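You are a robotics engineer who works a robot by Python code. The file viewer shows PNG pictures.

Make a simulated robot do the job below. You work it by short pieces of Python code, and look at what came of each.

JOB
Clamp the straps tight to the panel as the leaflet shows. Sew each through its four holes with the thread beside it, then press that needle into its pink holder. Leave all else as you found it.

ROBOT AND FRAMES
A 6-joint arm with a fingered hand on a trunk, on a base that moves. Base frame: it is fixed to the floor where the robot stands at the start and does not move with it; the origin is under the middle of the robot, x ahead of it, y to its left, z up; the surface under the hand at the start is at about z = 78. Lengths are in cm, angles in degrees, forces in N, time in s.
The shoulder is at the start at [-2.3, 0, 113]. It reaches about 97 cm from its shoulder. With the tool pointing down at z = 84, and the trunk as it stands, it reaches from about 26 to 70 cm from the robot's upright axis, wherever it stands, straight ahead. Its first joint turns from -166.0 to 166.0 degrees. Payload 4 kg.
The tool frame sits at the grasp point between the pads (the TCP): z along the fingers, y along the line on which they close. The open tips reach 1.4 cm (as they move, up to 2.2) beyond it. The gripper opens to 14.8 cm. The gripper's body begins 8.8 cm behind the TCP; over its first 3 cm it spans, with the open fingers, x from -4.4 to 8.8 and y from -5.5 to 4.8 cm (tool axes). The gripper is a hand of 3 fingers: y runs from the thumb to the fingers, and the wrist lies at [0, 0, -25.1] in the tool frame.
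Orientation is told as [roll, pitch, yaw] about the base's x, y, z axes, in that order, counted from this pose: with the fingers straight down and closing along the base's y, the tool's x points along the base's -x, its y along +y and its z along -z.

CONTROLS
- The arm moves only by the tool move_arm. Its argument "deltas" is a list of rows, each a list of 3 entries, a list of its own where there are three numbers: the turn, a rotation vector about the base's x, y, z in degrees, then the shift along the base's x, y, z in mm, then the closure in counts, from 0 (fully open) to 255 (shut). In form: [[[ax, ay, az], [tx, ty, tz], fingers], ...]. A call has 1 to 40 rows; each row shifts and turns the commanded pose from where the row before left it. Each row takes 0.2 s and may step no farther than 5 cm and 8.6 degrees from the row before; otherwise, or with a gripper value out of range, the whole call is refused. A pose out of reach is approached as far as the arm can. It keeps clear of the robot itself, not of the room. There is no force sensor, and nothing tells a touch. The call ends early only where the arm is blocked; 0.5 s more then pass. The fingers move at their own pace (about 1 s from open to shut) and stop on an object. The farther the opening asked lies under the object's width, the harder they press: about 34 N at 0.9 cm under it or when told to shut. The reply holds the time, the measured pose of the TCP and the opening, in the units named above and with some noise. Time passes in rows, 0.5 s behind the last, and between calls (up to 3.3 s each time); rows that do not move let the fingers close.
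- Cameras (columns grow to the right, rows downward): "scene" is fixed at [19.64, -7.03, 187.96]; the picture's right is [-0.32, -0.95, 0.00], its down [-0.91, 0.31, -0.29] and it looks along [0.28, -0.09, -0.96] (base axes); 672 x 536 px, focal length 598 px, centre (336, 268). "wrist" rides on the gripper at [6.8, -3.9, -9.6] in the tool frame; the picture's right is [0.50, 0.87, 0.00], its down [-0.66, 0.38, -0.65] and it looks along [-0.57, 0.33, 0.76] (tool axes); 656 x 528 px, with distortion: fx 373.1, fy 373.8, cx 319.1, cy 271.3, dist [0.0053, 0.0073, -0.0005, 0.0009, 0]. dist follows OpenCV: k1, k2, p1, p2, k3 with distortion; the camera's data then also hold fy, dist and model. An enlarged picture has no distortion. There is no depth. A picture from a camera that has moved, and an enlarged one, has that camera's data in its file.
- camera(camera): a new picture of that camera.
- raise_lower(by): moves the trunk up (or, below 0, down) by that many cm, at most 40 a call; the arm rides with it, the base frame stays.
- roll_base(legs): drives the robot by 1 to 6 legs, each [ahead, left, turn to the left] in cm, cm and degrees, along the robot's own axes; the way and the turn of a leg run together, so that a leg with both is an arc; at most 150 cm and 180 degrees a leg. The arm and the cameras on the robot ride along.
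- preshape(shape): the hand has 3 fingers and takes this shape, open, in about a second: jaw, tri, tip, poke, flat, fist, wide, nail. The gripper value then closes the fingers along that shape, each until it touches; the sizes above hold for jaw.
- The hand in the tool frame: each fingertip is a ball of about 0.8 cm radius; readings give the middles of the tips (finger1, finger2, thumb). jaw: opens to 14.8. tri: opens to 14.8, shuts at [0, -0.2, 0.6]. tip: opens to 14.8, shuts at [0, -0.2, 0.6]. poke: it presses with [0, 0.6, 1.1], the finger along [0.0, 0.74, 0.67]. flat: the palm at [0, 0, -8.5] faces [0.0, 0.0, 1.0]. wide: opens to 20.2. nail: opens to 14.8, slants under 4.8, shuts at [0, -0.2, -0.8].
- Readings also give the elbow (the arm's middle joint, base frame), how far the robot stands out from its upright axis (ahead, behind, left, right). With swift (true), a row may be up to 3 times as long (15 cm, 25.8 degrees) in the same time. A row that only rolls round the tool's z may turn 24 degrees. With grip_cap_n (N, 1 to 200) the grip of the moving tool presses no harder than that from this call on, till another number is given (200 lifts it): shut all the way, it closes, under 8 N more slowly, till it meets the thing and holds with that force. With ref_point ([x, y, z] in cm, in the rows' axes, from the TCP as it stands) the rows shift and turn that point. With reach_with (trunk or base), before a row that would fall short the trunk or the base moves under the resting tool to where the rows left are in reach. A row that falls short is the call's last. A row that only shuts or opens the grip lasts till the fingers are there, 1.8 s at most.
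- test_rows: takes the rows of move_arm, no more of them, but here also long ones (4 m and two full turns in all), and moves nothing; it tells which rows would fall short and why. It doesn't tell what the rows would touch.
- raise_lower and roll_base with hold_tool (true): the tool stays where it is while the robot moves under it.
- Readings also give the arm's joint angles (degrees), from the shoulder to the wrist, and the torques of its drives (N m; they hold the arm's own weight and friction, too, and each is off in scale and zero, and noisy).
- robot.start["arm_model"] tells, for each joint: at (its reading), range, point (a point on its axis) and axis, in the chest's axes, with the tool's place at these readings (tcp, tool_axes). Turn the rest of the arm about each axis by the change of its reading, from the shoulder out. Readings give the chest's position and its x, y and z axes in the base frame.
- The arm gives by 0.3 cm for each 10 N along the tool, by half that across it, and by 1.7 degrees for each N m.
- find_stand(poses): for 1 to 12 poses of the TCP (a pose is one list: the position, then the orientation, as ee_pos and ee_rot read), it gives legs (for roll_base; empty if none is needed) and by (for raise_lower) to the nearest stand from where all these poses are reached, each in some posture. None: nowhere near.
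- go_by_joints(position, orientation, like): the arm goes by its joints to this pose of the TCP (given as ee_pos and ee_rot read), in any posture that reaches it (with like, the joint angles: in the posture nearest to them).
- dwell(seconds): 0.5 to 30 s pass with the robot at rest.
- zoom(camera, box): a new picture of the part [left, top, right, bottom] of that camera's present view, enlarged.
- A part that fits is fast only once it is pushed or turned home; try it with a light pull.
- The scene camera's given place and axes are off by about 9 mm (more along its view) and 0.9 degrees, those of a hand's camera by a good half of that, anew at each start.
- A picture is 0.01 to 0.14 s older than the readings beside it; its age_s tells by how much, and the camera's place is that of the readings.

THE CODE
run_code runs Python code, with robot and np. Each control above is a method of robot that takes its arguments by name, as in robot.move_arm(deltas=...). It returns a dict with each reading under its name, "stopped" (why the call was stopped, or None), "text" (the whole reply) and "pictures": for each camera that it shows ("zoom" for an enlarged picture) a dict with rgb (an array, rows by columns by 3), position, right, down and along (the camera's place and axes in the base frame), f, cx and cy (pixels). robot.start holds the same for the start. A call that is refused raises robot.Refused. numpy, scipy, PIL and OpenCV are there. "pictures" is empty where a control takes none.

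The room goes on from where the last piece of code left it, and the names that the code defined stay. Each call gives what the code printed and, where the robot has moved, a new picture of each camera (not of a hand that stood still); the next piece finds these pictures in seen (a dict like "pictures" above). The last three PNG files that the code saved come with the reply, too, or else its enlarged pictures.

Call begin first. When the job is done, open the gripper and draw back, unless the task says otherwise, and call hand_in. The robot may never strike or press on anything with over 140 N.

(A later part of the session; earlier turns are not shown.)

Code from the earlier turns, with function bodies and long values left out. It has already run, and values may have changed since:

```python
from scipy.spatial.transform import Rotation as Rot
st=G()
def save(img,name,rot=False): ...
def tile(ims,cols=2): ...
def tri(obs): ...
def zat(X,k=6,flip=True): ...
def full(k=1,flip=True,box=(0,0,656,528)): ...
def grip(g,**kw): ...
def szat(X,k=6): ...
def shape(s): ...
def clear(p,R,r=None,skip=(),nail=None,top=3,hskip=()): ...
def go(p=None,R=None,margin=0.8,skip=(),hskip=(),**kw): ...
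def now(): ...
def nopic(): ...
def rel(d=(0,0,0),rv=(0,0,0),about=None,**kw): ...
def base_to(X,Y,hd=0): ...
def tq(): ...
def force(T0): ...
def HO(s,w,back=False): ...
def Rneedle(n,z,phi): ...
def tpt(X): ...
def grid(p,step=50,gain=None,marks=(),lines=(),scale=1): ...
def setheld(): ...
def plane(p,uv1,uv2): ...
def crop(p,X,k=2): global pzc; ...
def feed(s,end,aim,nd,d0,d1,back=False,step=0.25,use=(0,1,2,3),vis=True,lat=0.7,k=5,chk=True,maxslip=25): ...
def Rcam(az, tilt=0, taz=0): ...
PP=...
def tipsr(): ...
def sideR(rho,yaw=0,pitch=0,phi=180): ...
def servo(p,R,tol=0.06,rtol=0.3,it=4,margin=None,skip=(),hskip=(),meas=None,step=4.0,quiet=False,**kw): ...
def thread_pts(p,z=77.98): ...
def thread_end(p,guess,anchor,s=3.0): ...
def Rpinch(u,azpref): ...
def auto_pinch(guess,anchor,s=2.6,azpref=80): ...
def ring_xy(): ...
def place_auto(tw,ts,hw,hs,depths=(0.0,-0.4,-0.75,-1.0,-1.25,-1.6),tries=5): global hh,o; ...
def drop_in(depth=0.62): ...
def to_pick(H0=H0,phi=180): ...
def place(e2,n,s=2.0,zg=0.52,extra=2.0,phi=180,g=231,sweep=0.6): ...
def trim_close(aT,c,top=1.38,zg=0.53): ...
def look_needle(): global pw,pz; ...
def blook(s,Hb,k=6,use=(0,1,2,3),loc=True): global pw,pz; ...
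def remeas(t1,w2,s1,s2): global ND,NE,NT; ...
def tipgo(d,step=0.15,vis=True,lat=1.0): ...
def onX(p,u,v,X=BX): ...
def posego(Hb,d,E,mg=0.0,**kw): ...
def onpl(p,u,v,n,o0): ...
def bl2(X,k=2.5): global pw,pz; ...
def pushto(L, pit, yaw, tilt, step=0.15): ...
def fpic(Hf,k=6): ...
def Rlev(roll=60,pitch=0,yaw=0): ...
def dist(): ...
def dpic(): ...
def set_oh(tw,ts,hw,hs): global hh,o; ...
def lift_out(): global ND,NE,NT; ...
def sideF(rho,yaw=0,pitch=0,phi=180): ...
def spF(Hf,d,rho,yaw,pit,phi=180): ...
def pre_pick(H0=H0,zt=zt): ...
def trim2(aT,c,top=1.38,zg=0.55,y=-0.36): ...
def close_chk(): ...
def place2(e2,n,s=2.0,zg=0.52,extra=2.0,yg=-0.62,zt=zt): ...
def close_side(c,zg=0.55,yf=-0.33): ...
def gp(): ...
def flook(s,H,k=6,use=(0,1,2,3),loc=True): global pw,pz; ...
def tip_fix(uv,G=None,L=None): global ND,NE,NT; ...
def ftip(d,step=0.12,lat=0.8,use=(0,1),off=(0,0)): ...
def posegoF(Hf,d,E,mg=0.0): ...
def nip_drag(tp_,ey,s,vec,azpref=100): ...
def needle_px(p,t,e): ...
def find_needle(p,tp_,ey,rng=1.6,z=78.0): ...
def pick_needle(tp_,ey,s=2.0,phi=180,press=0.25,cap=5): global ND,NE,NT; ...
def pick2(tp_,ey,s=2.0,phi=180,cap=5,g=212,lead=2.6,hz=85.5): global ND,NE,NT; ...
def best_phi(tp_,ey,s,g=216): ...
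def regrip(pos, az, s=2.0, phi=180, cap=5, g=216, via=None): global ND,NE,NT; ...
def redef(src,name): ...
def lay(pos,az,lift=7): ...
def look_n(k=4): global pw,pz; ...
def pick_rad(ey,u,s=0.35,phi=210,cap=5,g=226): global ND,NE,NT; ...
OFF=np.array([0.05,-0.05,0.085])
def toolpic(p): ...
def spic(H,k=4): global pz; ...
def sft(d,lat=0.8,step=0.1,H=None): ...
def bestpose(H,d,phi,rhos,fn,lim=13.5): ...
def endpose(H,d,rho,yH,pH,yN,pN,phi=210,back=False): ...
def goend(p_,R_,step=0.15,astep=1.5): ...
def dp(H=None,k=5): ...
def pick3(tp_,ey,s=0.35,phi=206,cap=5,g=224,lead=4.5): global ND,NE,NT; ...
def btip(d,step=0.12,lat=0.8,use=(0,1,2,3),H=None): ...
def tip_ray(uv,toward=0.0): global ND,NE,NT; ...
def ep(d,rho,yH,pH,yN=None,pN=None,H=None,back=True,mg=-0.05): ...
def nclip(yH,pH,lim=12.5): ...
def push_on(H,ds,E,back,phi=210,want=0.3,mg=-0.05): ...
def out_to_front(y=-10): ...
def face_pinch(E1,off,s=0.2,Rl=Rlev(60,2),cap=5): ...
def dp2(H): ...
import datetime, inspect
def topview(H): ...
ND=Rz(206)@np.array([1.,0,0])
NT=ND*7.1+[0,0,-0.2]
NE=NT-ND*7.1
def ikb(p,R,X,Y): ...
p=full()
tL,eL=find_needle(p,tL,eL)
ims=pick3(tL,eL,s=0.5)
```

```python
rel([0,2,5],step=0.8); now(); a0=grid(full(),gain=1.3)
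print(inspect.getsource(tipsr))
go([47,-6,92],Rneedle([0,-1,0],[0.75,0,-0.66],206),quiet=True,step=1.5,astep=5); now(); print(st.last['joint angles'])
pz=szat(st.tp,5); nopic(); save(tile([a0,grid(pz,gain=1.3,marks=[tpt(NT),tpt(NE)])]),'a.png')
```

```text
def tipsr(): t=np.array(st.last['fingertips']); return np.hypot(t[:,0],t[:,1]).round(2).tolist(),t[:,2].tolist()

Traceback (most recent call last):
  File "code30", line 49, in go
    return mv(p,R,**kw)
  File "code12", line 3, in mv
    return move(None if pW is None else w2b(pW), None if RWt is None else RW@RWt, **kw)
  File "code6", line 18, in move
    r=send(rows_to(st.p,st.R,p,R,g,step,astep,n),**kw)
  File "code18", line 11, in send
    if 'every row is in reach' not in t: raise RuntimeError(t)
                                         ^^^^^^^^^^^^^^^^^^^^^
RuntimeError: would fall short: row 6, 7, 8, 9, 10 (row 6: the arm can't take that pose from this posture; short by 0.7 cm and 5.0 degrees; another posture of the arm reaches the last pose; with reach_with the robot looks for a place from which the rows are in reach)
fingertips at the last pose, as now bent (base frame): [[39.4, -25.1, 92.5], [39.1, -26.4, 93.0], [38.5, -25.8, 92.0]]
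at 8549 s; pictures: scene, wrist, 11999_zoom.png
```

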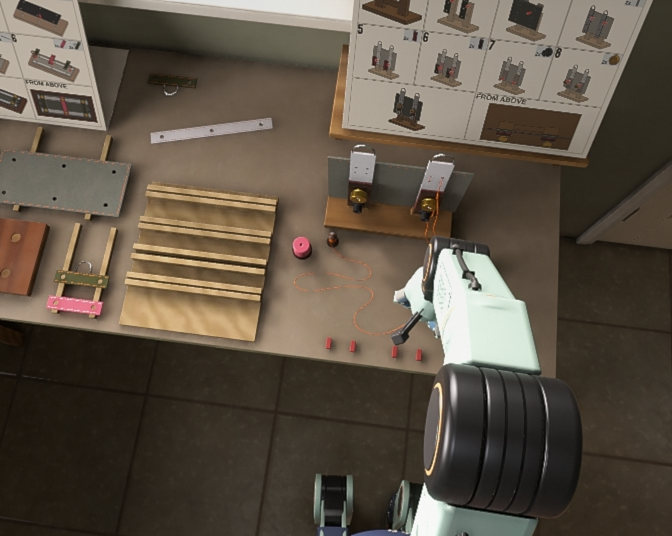

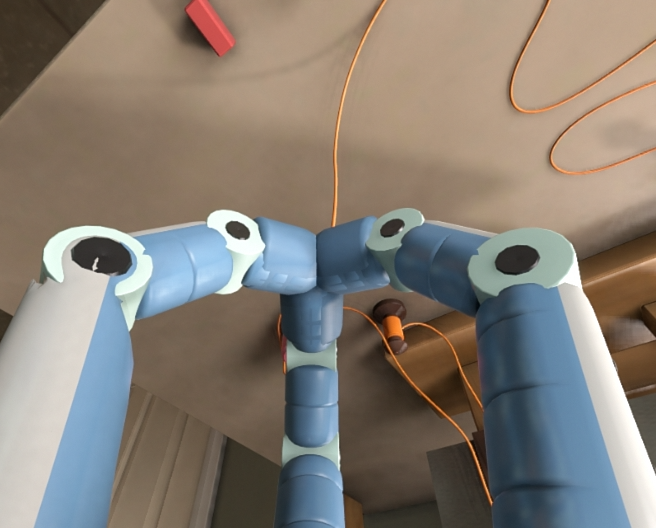

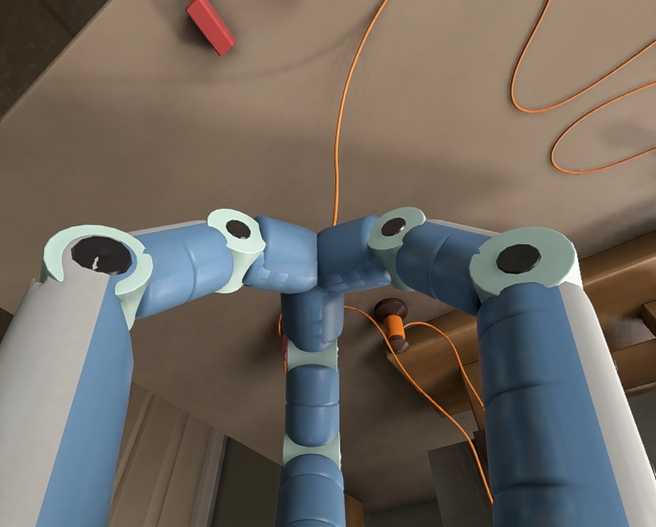

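```python
go([47,-4,93],sideF(0,0,0,210)[0],quiet=True,step=1.5,astep=6); go([50,0,97],sideF(55,0,0,210)[0],quiet=True,step=1.5,astep=5); robot.dwell(seconds=0.7); now(); print(st.last['joint angles'],tipsr())
pw=zat(tpt(NT-ND*3),1.6); pz=crop(szat(tpt(NT-ND*3),6),tpt(NT-ND*3),1); mk=[tpt(NT),tpt(NE)]; nopic(); save(tile([grid(pw,gain=1.3,marks=mk),grid(pz,gain=1.3,marks=mk)]),'a.png')
```

```text
[14.0, 32.5, 0.0, 101.1, 60.2, 71.1, -166.9] ([0.7, 0.93, 0.49], [-0.74, -0.75, -0.72])
at 8556 s; pictures: scene, wrist, z.png, a.png
```

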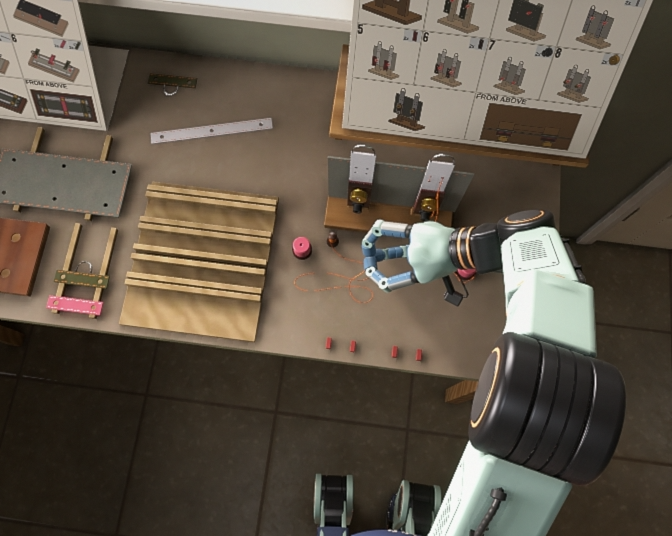

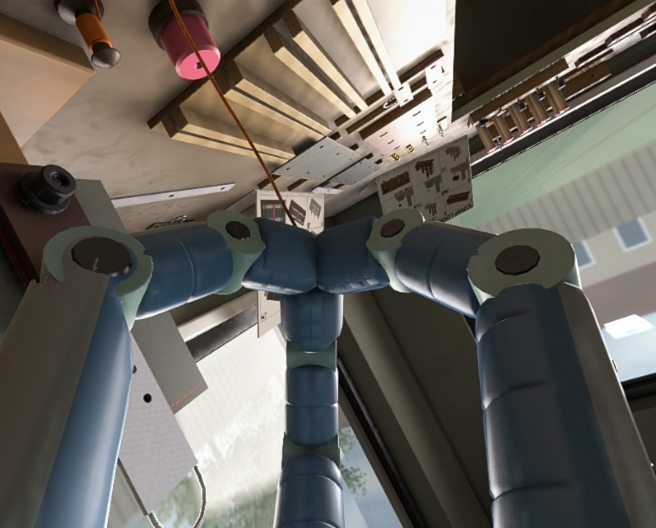

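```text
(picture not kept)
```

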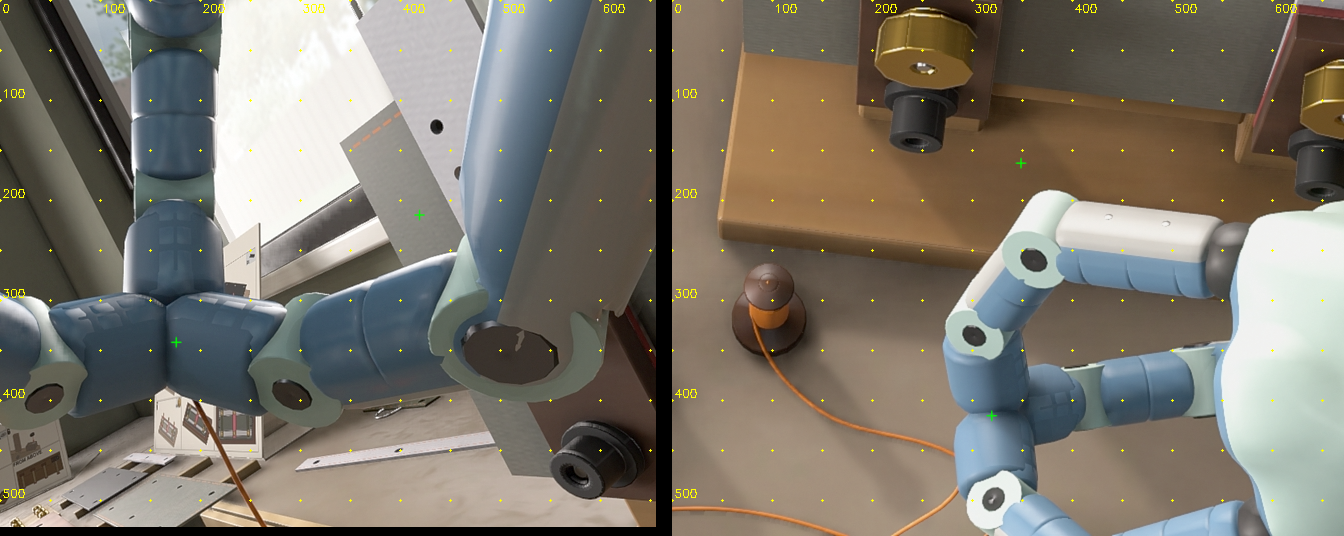

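```python
go([50,0,97],Rneedle([0,0.57,0.82],[0,0.82,-0.57],210),quiet=True,step=1.5,astep=7); now(); print(st.last['joint angles']); a0=grid(szat(st.tp,6),gain=1.3,marks=[tpt(NT),tpt(NE)])
go([50,0,97],sideR(55,0,0,210)[0],quiet=True,step=1.5,astep=7); robot.dwell(seconds=0.7); now(); print(st.last['joint angles'],tipsr())
pzA=szat(tpt(NT-ND*3),6); mk=[tpt(NT),tpt(NE)]; nopic(); save(tile([a0,grid(pzA,gain=1.3,marks=mk)]),'a.png')
```

```text
Traceback (most recent call last):
  File "code30", line 49, in go
    return mv(p,R,**kw)
  File "code12", line 3, in mv
    return move(None if pW is None else w2b(pW), None if RWt is None else RW@RWt, **kw)
  File "code6", line 18, in move
    r=send(rows_to(st.p,st.R,p,R,g,step,astep,n),**kw)
  File "code18", line 11, in send
    if 'every row is in reach' not in t: raise RuntimeError(t)
                                         ^^^^^^^^^^^^^^^^^^^^^
RuntimeError: would fall short: row 2, 3, 4, 5, 6, 7, 8, 9, 10, 11, 12, 13, 14 (row 2: joint 6 at its end (1 is at the shoulder); short by 0.2 cm and 7.0 degrees; another posture of the arm reaches the last pose; with reach_with the robot looks for a place from which the rows are in reach)
fingertips at the last pose, as now bent (base frame): [[44.1, -22.7, 96.7], [43.8, -21.9, 97.7], [44.8, -22.5, 97.4]]
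at 8557 s; pictures: scene, wrist
```

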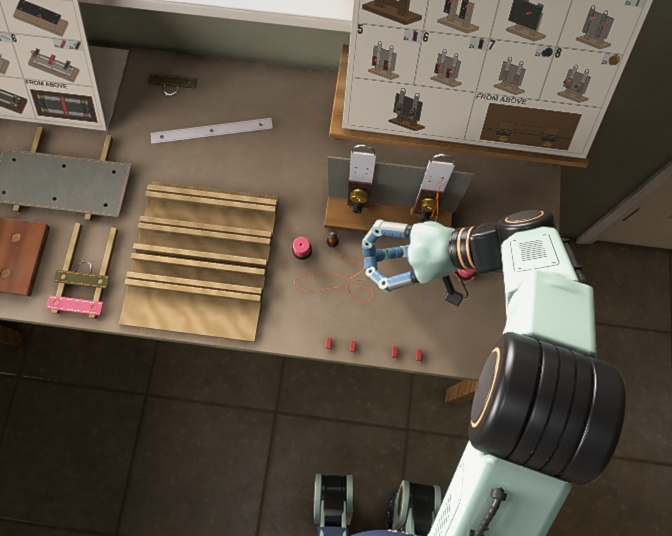

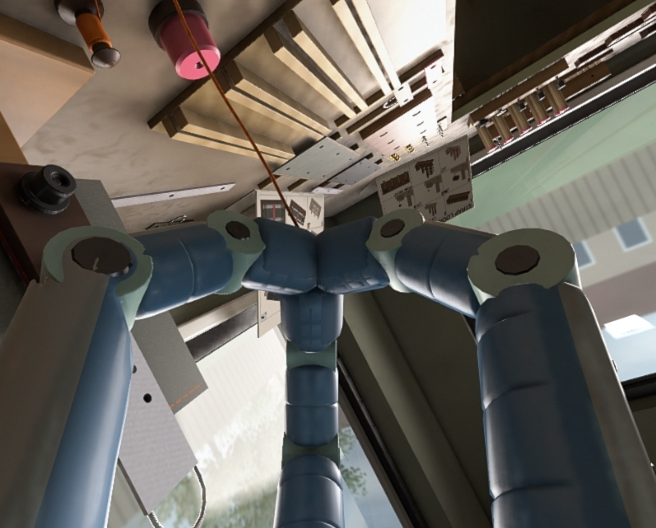

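```python
go([50,0,97],Rneedle([0,-0.57,-0.82],[0,0.82,-0.57],210),quiet=True,step=1.5,astep=7); now(); print(st.last['joint angles']); a0=grid(szat(st.tp,6),gain=1.3,marks=[tpt(NT),tpt(NE)])
go([50,0,97],sideR(55,0,0,210)[0],quiet=True,step=1.5,astep=7); robot.dwell(seconds=0.7); now(); print(st.last['joint angles'],tipsr())
pzA=szat(tpt(NT-ND*3),6); mk=[tpt(NT),tpt(NE)]; nopic(); save(tile([a0,grid(pzA,gain=1.3,marks=mk)]),'a.png')
```

```text
[14.0, 32.4, 0.0, 101.4, 60.6, 71.0, -81.2]
[14.0, 32.3, 0.0, 101.5, 60.6, 70.8, 12.9] ([0.7, 0.93, 0.49], [-0.74, -0.75, -0.72])
at 8565 s; pictures: scene, wrist, z.png, a.png
```

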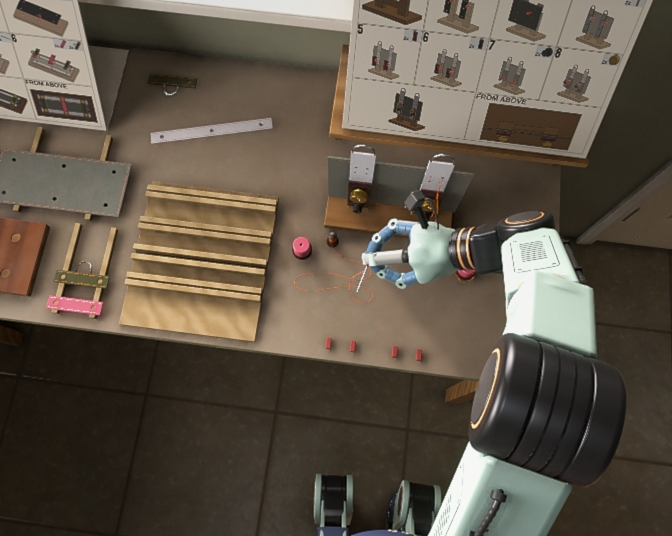

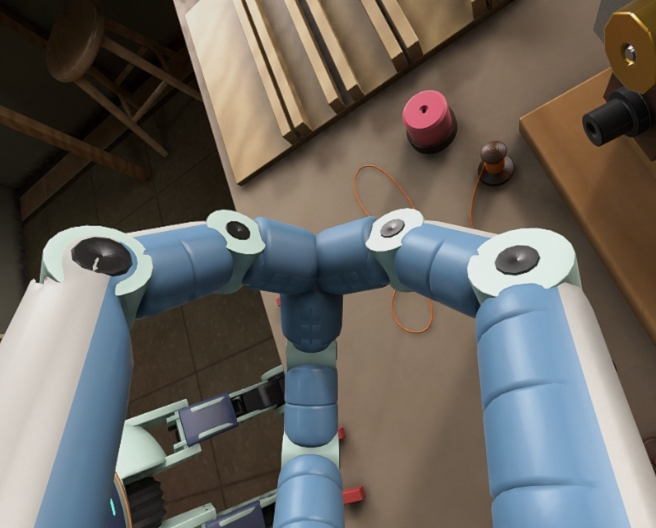

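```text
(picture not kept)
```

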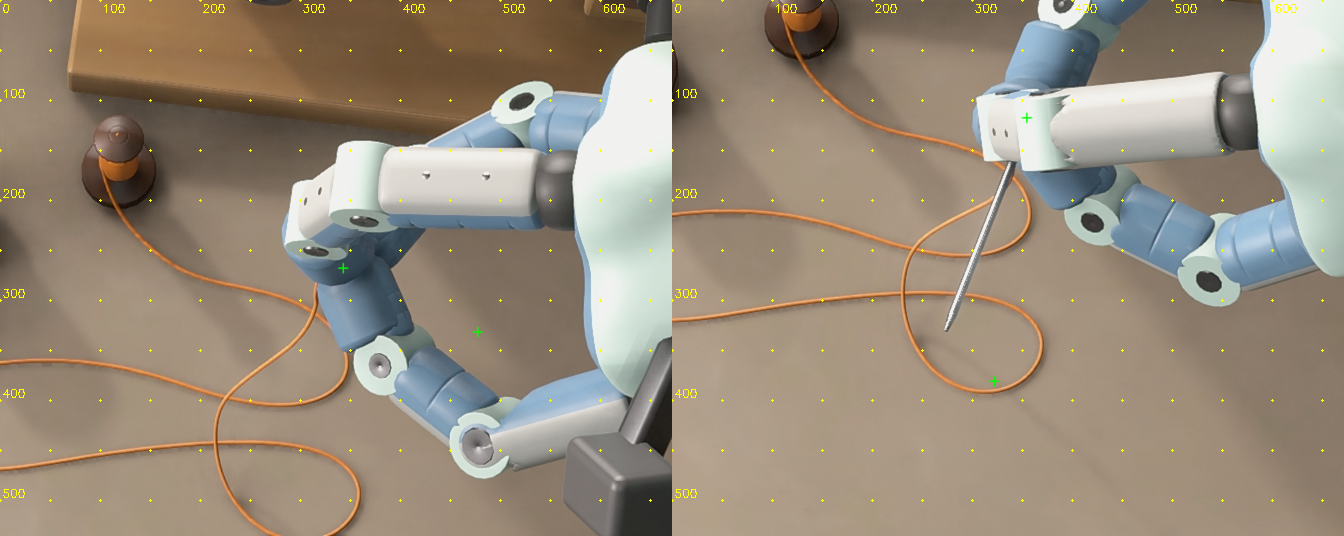

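```python
def tpic(p):
    q=dict(p); Rt=st.tR.T
    for k in ('right','down','along'): q[k]=Rt@np.array(p[k])
    q['position']=Rt@(np.array(p['position'])-st.tp); return q
print(OFF)
qA=toolpic(pzA)
ims=[];qs=[]
for ang in (55,):
    R_=Rot.from_rotvec(st.tR[:,2]*ang,degrees=True).as_matrix()@st.tR
    go([50,0,97],R_,quiet=True,astep=7); robot.dwell(seconds=0.7); now(); print(st.last['joint angles']); p=szat(tpt(NT-ND*3),6); qs.append(toolpic(p)); ims.append(grid(p,gain=1.3,marks=[tpt(NT),tpt(NE)]))
go([50,0,97],sideR(30,0,0,210)[0],quiet=True,astep=7); robot.dwell(seconds=0.7); now(); print(st.last['joint angles']); p=szat(tpt(NT-ND*3),6); qs.append(toolpic(p)); ims.append(grid(p,gain=1.3,marks=[tpt(NT),tpt(NE)]))
nopic(); save(tile(ims),'a.png')
```

```text
[ 0.05  -0.05   0.085]
[13.9, 32.2, 0.0, 101.7, 60.5, 70.5, 67.9]
[5.2, 23.6, 0.0, 102.0, 38.9, 54.6, 35.5]
at 8572 s; pictures: scene, wrist, z.png, a.png
```

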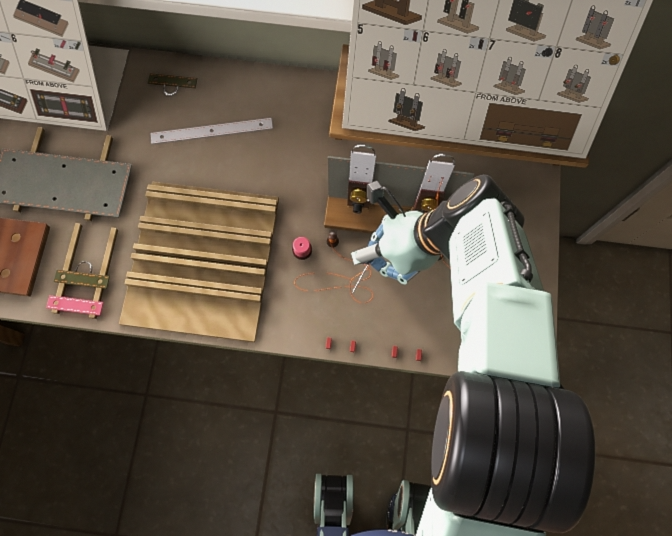

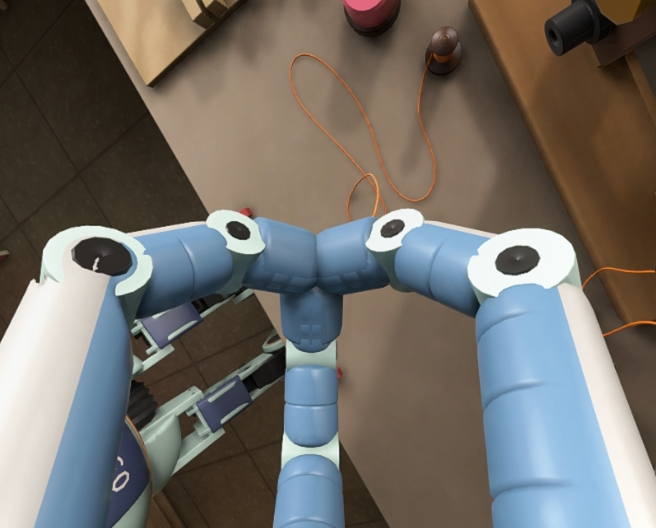

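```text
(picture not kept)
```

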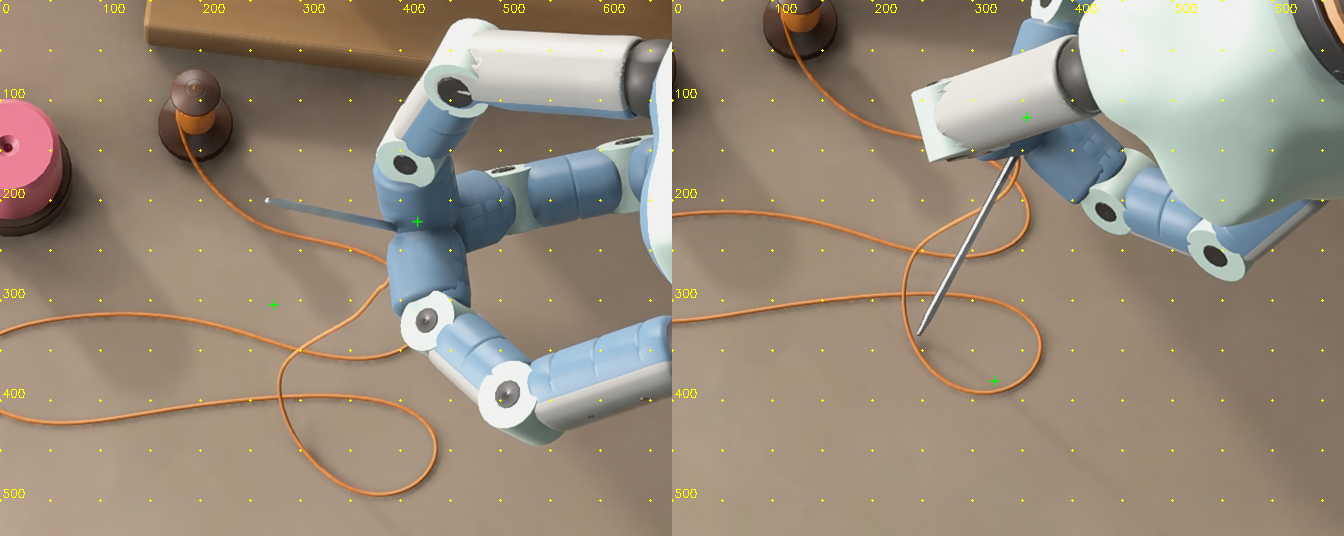

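```python
obs=[(qA,(275,330),(341,163)),(qs[0],(266,200),(392,226)),(qs[1],(246,335),(340,158))]
a,er=tri([(q,*t) for q,t,s in obs]); N_=np.array([plane(q,t,s) for q,t,s in obs]); N_/=np.linalg.norm(N_,axis=1)[:,None]; n=np.linalg.svd(N_)[2][-1]; n*=np.sign(n@a)
print(a,er,n,np.linalg.svd(N_)[1],a-7.1*n,np.degrees(np.arctan2(n[1],n[0]))%360)
```

```text
[-4.795 -5.049 -0.174] [0.018, 0.004, 0.019] [-0.659 -0.752 -0.019] [1.563 0.746 0.008] [-0.114  0.288 -0.037] 228.75295180359112
at 8572 s; pictures: none, as the robot has not moved
```

```python
NT=a; ND=n; NE=NT-7.1*ND; setheld()
Hf=HO('L','LO')
for rho in (0,10,20,30,40):
    best=max((clear(*endpose(Hf,5.05,rho,yH,pH,*nclip(yH,pH)),r=0.75,top=1,hskip=('held',))[0]+(yH,pH) for yH in (-14,-10,-5,0,5,10,14) for pH in (-14,-10,-5,0,5,10,14)),key=lambda c:c[0]); print(rho,best)
go([50,0,99],sideF(0,-90,0,229)[0],quiet=True,astep=7); 
p_,R_=spF(Hf,-2.0,25,0,0,229); go([50,1,99],R_,quiet=True,astep=7); go(p_,R_,quiet=True,step=1); servo(p_,R_,it=2); print(st.last['joint angles']); flook('L',Hf,k=3,loc=False)
```

```text
0 (-0.46, 'SL', 'th1', -14, 14)
10 (-0.43, 'PJ', 'th1', -14, 14)
20 (-0.63, 'PJ', 'th1', -14, 14)
30 (-0.75, 'PJ', 'th1', -14, 14)
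40 (-0.89, 'PJ', 'th1', -5, 0)
servo 2 at [54.75  3.43 97.41] err [-0.08 -0.06  0.01] [-0.11 -0.09 -0.22] w 0.0
[-1.0, 29.3, 0.0, 88.5, 30.1, 57.4, -153.6]
tip-hole [-1.92  0.08 -0.02]
at 8584 s; pictures: scene, wrist, z.png, a.png
```

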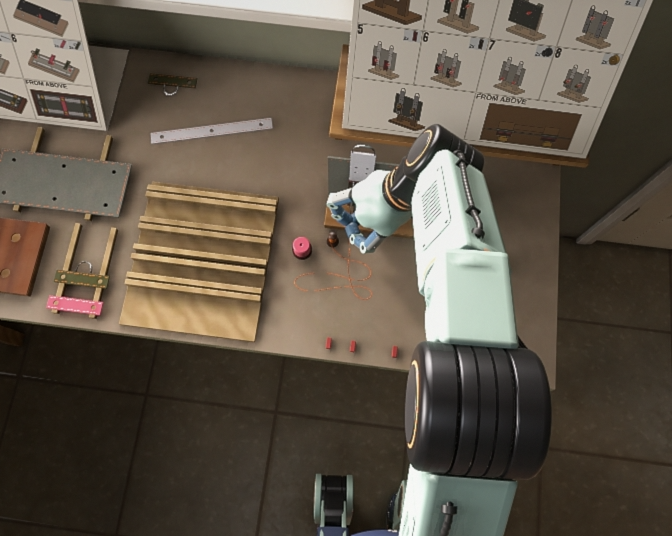

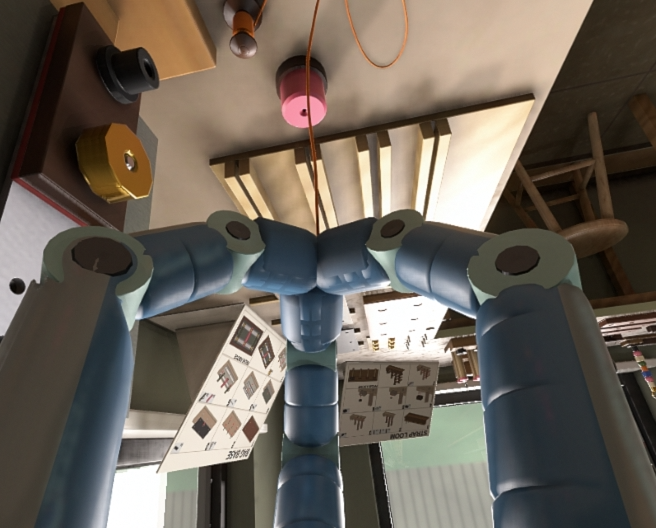

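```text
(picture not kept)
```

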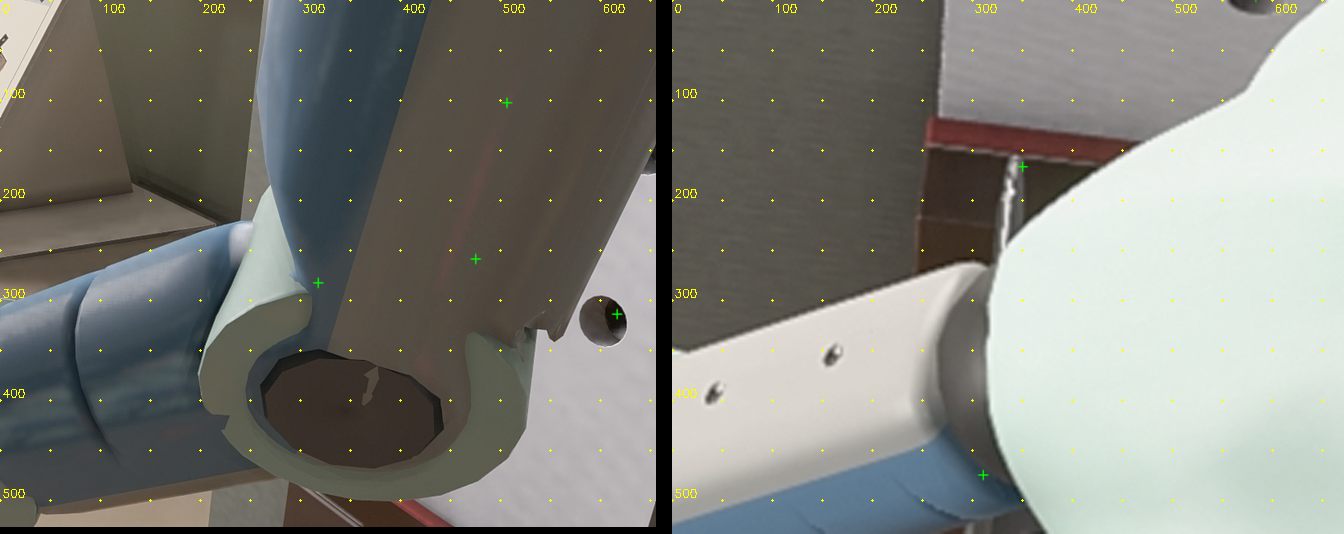

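```python
p_,R_=spF(Hf,-0.7,33,0,0,229); print(clear(p_,R_)); go(p_,R_,quiet=True,step=0.6,margin=0.2); servo(p_,R_,it=2); print(st.last['joint angles']); feed.off=np.zeros(3)
pw=zat(Hf+[0,-1,0],3); mk=[tpt(NT)]+[HO('L',h_) for h_ in('UO','UI','LO','LI')]; a1=spic(Hf,3); nopic(); save(tile([grid(pw,gain=1.3,marks=mk),grid(pz,gain=1.3,marks=mk)]),'a.png')
```

```text
[(0.58, 'SL', 'held'), (0.88, 'PJ', 'held'), (1.18, 'GL', 'held')]
servo 1 at [55.98  3.35 97.41] err [-0.    0.05 -0.02] [-0.14  0.06 -0.07] w 0.0
[2.2, 32.1, 0.0, 86.4, 39.1, 60.8, -161.4]
[-0.7  -0.04  0.03] ([0.7, 0.86, 0.49], [-0.74, -0.85, -0.72])
at 8587 s; pictures: scene, wrist, z.png, a.png
```

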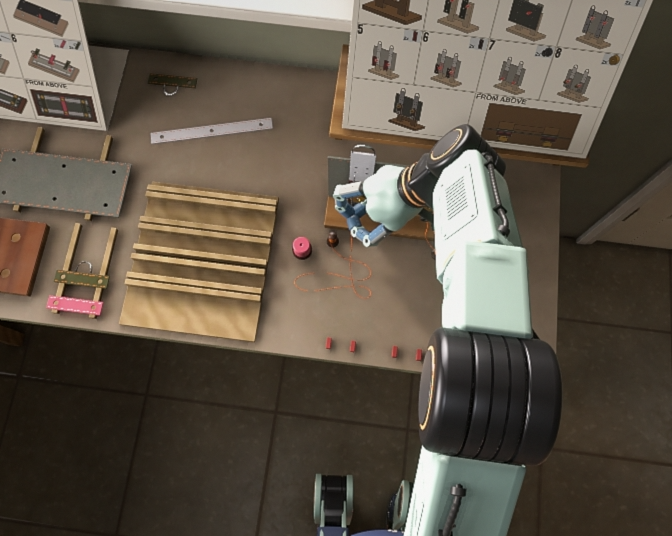

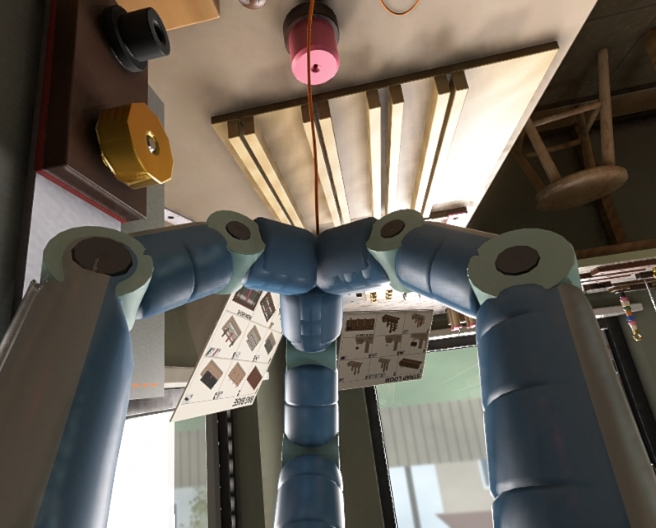

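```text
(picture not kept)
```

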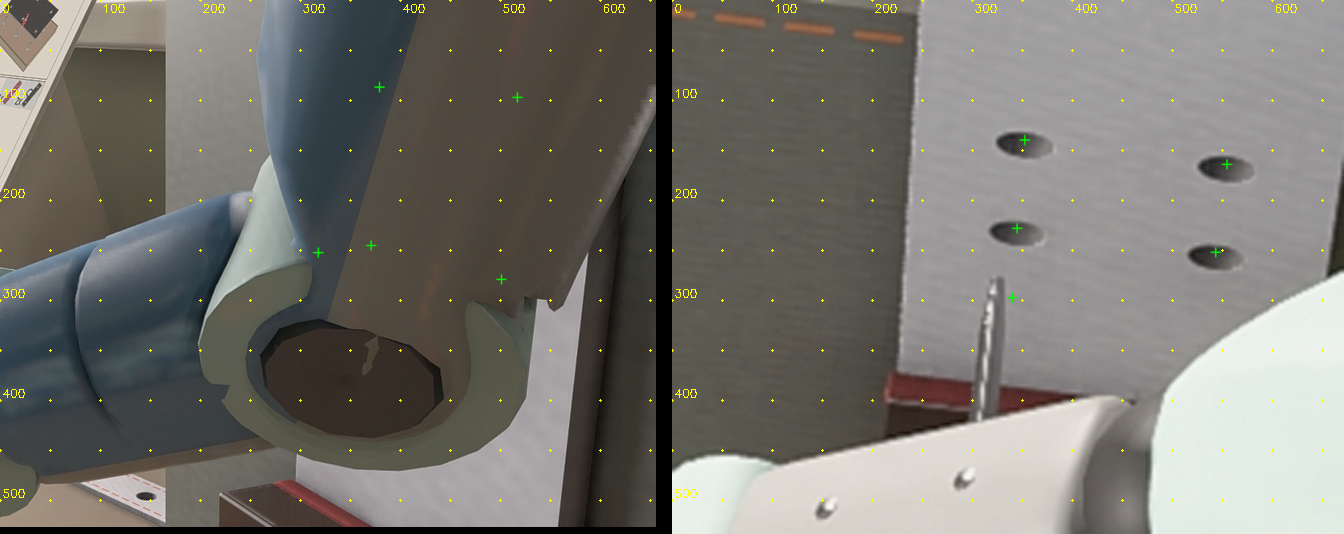

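```python
feed.off=np.array([0.13,0.13,0.15])
ims=[sft(d,step=0.08) for d in (-0.35,-0.15,0.05,0.2)]; nopic(); save(tile(ims,4),'a.png')
```

```text
[-0.19  0.06  0.02] ([0.7, 0.86, 0.49], [-0.74, -0.85, -0.72])
[-0.13  0.   -0.01] ([0.7, 0.86, 0.49], [-0.74, -0.85, -0.72])
[-0.05  0.08 -0.08] ([0.7, 0.86, 0.49], [-0.74, -0.85, -0.72])
[ 0.24 -0.1   0.07] ([0.7, 0.86, 0.49], [-0.74, -0.85, -0.72])
at 8593 s; pictures: scene, wrist, z.png, a.png
```

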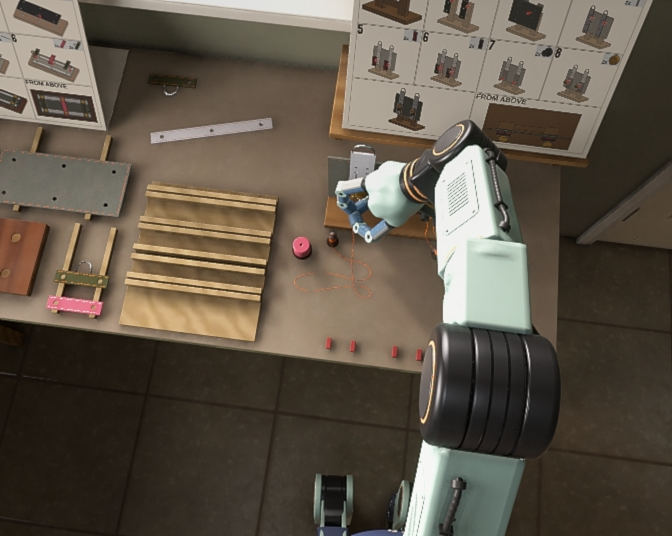

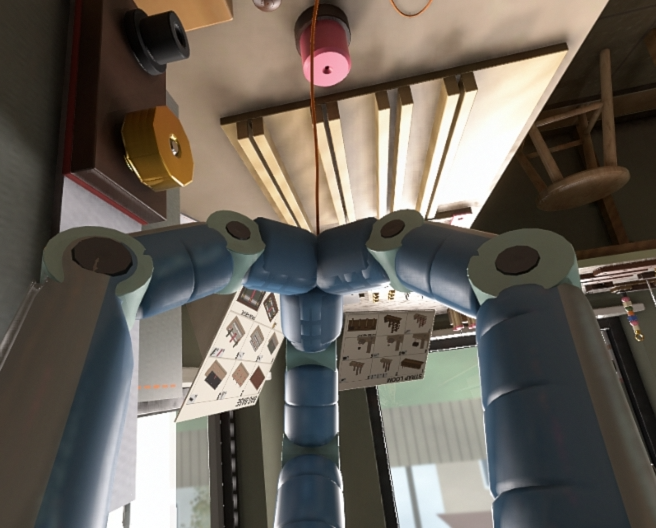

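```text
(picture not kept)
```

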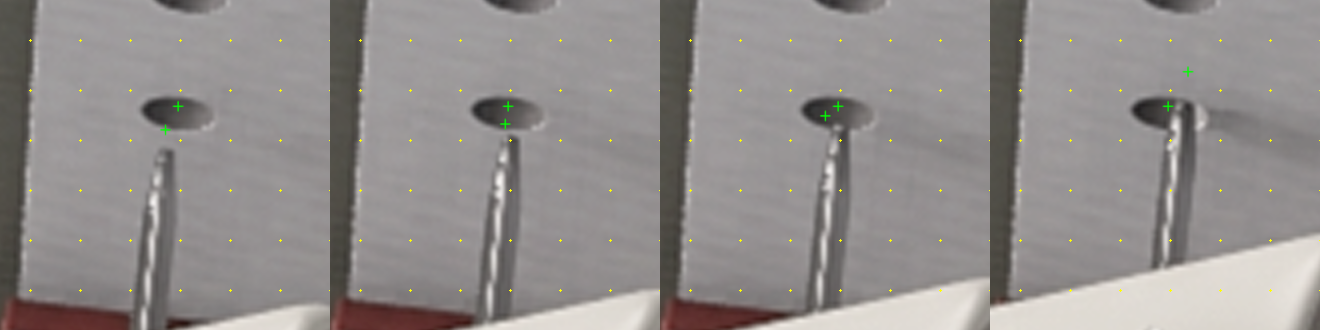

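```python
feed.off=np.array([0.08,0.08,0.1])
ims=[sft(d,step=0.1,lat=0.6) for d in (0.55,0.9,1.3,1.7)]; nopic(); save(tile(ims,4),'a.png')
```

```text
[ 0.59 -0.04 -0.01] ([0.72, 0.89, 0.35], [-0.84, -0.9, -0.8])
[ 0.85 -0.12 -0.01] ([0.72, 0.89, 0.35], [-0.84, -0.9, -0.8])
[ 1.18  0.08 -0.03] ([0.72, 0.89, 0.35], [-0.84, -0.9, -0.8])
[1.71 0.09 0.06] ([0.72, 0.89, 0.35], [-0.84, -0.9, -0.8])
at 8600 s; pictures: scene, wrist, z.png, a.png
```

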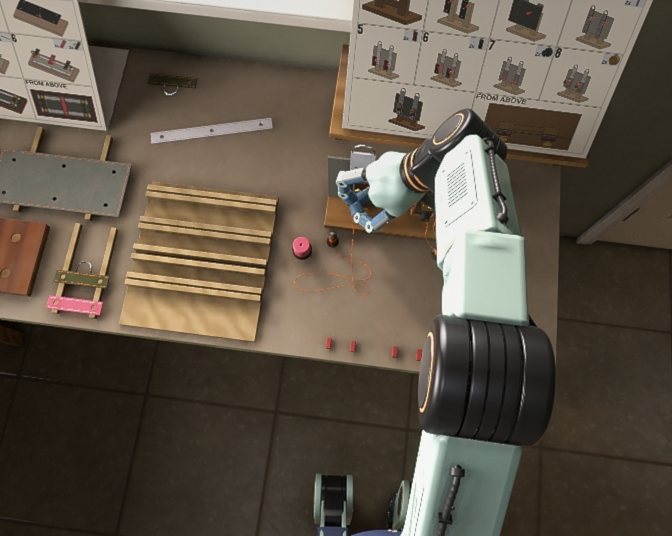

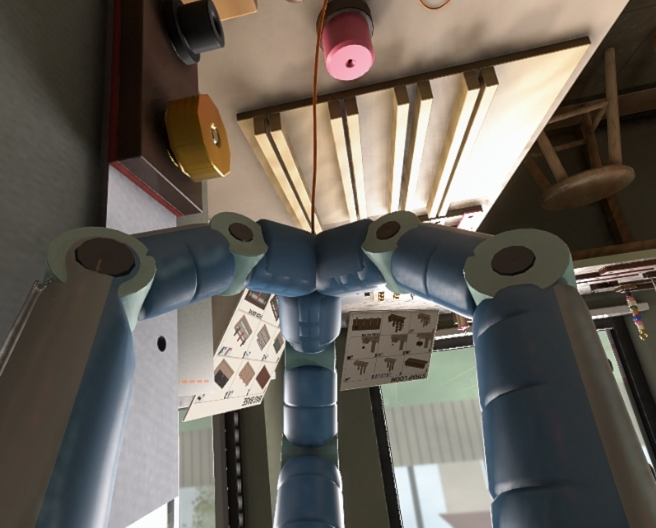

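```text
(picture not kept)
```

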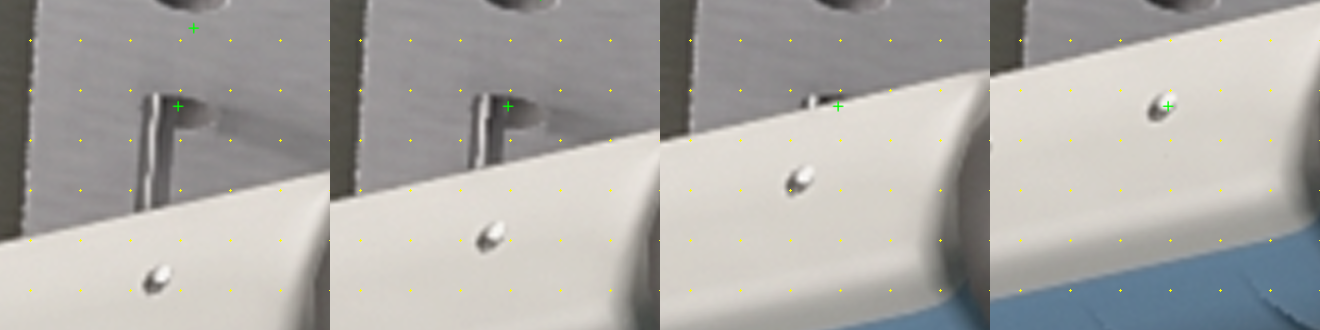

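```python
T0=tq(); E,ims=push_on(Hf,(2.3,3.0,3.5,3.9,4.25,4.55,4.8,5.0),(33,0,0),False); print(force(T0).round(0)); nopic(); save(tile(ims,4),'a.png')
```

```text
2.3 (0.92, 'PJ', 'th1') (np.int64(23), np.int64(-6), np.int64(6))
[ 0.01 -0.17 -0.08] (0.91, 'PJ', 'th1') ([0.63, 0.89, 0.35], [-0.8, -0.9, -0.8])
3.0 (1.11, 'PJ', 'th1') (np.int64(13), np.int64(-12), np.int64(12))
[0.2  0.03 0.07] (0.9, 'PJ', 'th1') ([0.63, 0.89, 0.35], [-0.8, -0.9, -0.8])
3.5 (1.09, 'PJ', 'th1') (np.int64(13), np.int64(-15), np.int64(15))
[-0.16  0.09  0.  ] (1.24, 'PJ', 'th1') ([0.63, 0.89, 0.35], [-0.8, -0.9, -0.8])
3.9 (0.97, 'PJ', 'th1') (np.int64(13), np.int64(-18), np.int64(15))
[-0.04 -0.11 -0.06] (1.01, 'PJ', 'th1') ([0.63, 0.89, 0.33], [-0.8, -0.9, -0.76])
4.25 (0.78, 'SL', 'th1') (np.int64(13), np.int64(-18), np.int64(18))
[0.02 0.16 0.06] (0.72, 'SL', 'th1') ([0.63, 0.89, 0.33], [-0.8, -0.9, -0.76])
4.55 (0.58, 'SL', 'th1') (np.int64(13), np.int64(-21), np.int64(15))
[-0.04 -0.01 -0.08] (0.63, 'SL', 'th1') ([0.63, 0.89, 0.33], [-0.8, -0.9, -0.76])
4.8 (0.47, 'PJ', 'f21') (np.int64(13), np.int64(-24), np.int64(15))
[ 0.09 -0.02  0.04] (0.38, 'PJ', 'f21') ([0.63, 0.77, 0.33], [-0.8, -0.91, -0.76])
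5.0 (0.42, 'SL', 'th1') (np.int64(13), np.int64(-24), np.int64(18))
[-0.02 -0.17 -0.02] (0.44, 'SL', 'th2') ([0.6, 0.87, 0.33], [-0.78, -0.91, -0.76])
[-4. -1.  2.]
at 8615 s; pictures: scene, wrist, z.png, a.png
```

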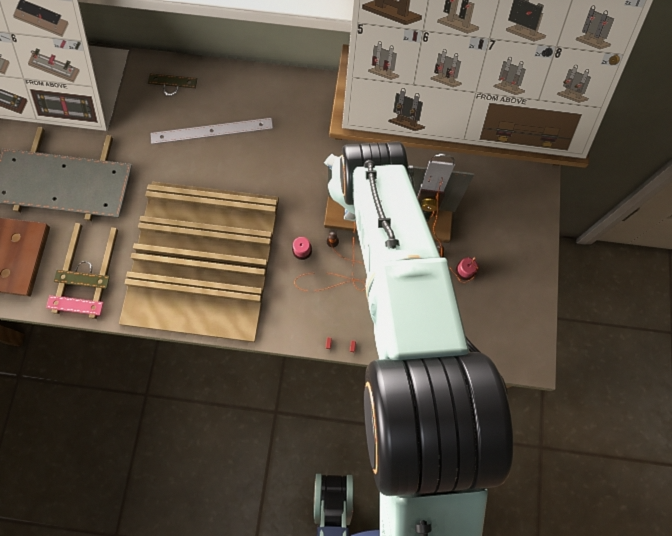

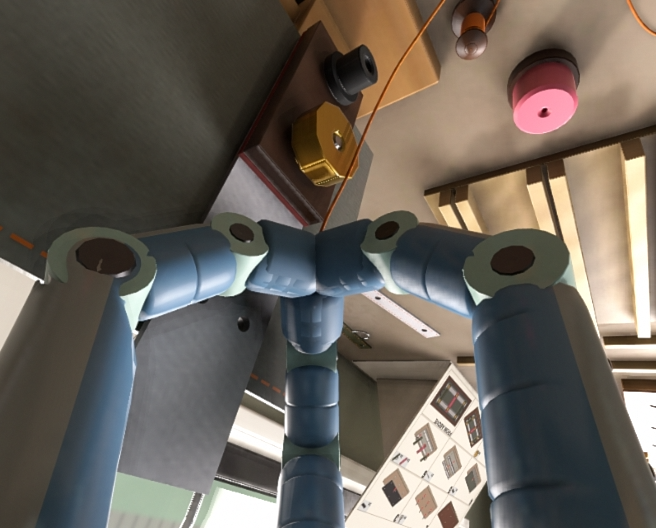

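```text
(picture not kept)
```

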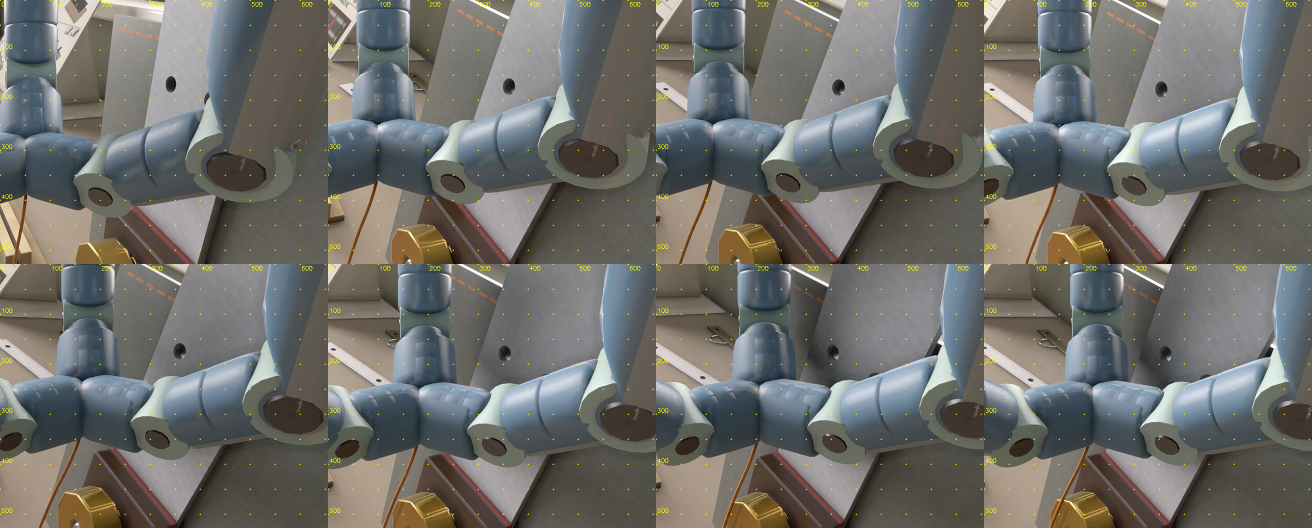

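```python
E,ims=push_on(Hf,(5.25,),E,False,want=0.25)
def letgo(sg,H):
    grip(242,grip_cap_n=3); robot.dwell(seconds=0.5); a0=grid(zat(H,2),gain=1.4); rel([-0.5*sg,0,0],step=0.15); grip(228); robot.dwell(seconds=0.5); now(); a1=grid(zat(H,2),gain=1.4); st.held=None
    rel([-0.6*sg,0,0.6],step=0.2); rel([-0.6*sg,0,2.2],step=0.5); now(); a2=grid(zat(H,2),gain=1.4); return [a0,a1,a2]
ims=letgo(1,Hf); rel([-3,0,3],step=1); now(); ims.append(grid(zat(Hf,2),gain=1.4)); nopic(); save(tile(ims),'a.png')
```

```text
5.25 (0.26, 'SL', 'th2') (np.int64(13), np.int64(-24), np.int64(21))
[-0.07  0.02 -0.02] (0.35, 'SL', 'th2') ([0.6, 0.83, 0.33], [-0.78, -0.75, -0.76])
at 8627 s; pictures: scene, wrist, z.png, a.png
```

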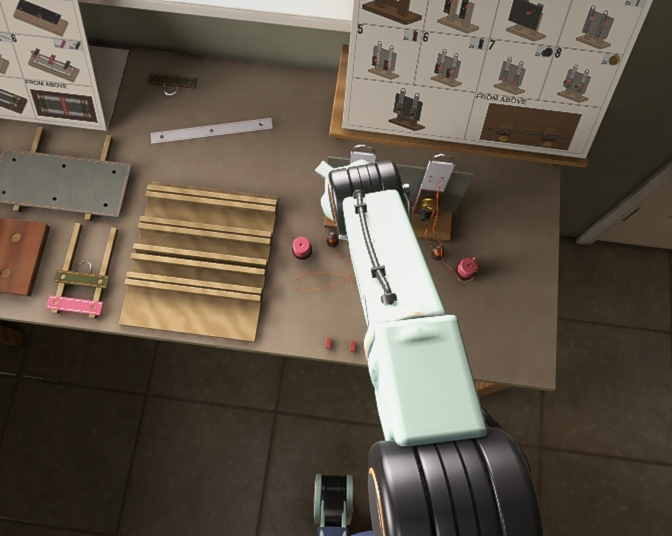

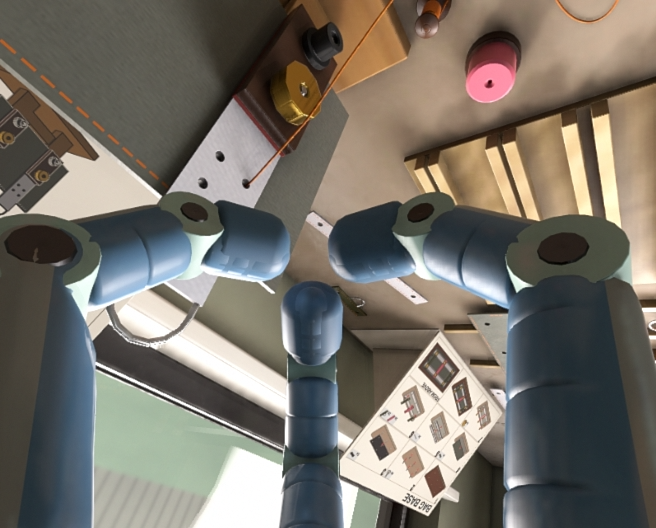

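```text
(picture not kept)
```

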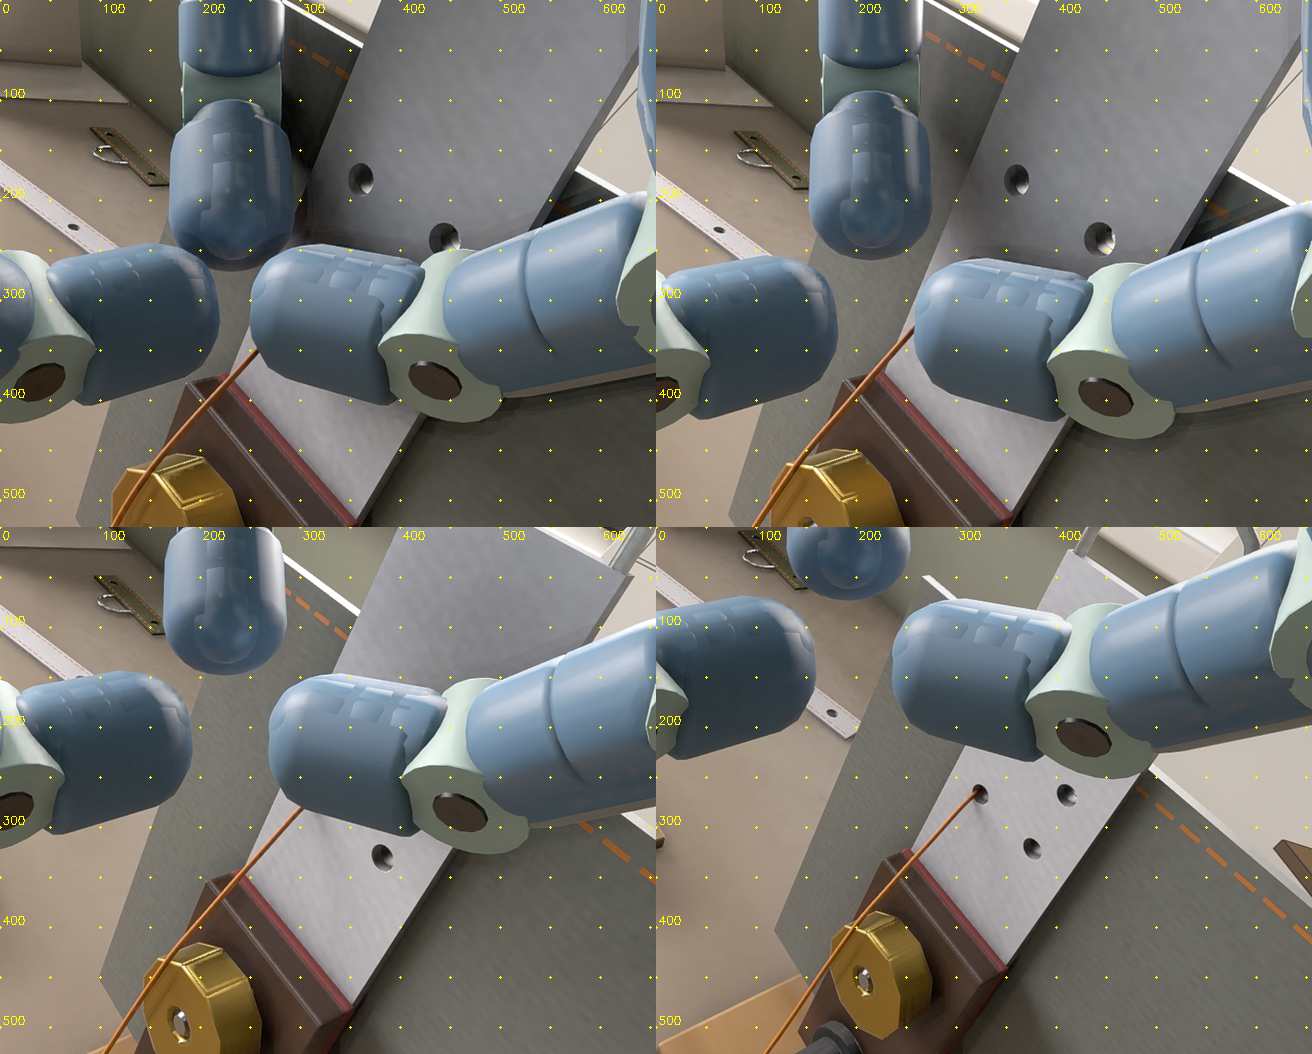

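```python
print(PP)
go([52,1,110],Rcam(60),quiet=True); shape('jaw'); grip(231); go([42,0,112],Rcam(60),quiet=True)
base_to(14.5,-9.8); now(); print(st.tp,st.last['joint angles'])
go([56,2,112],Rcam(60,5,0),quiet=True); go([67.5,2,111],Rcam(60,5,0),quiet=True,margin=0.1); go([68.8,2,104],Rcam(60,10,0),margin=0.0,quiet=True,step=1.5); now(); print(st.last['joint angles'])
X=np.array([66,3.6,95.5]); pA=zat(X,2.5); nopic(); save(grid(pA,gain=1.6,marks=[HO('L','LO',True)]),'a.png')
```

```text
[-0.346 -0.2    0.6  ]
base [14.33 -9.68  0.  ] 1.7799999999999976 None
[ 53.84    0.29  112.009] [-12.6, 1.3, 0.0, 102.5, -2.1, 67.6, 75.3]
[-9.3, 35.3, 0.0, 62.5, 0.4, 83.3, 71.2]
at 8650 s; pictures: scene, wrist, z.png, a.png
```

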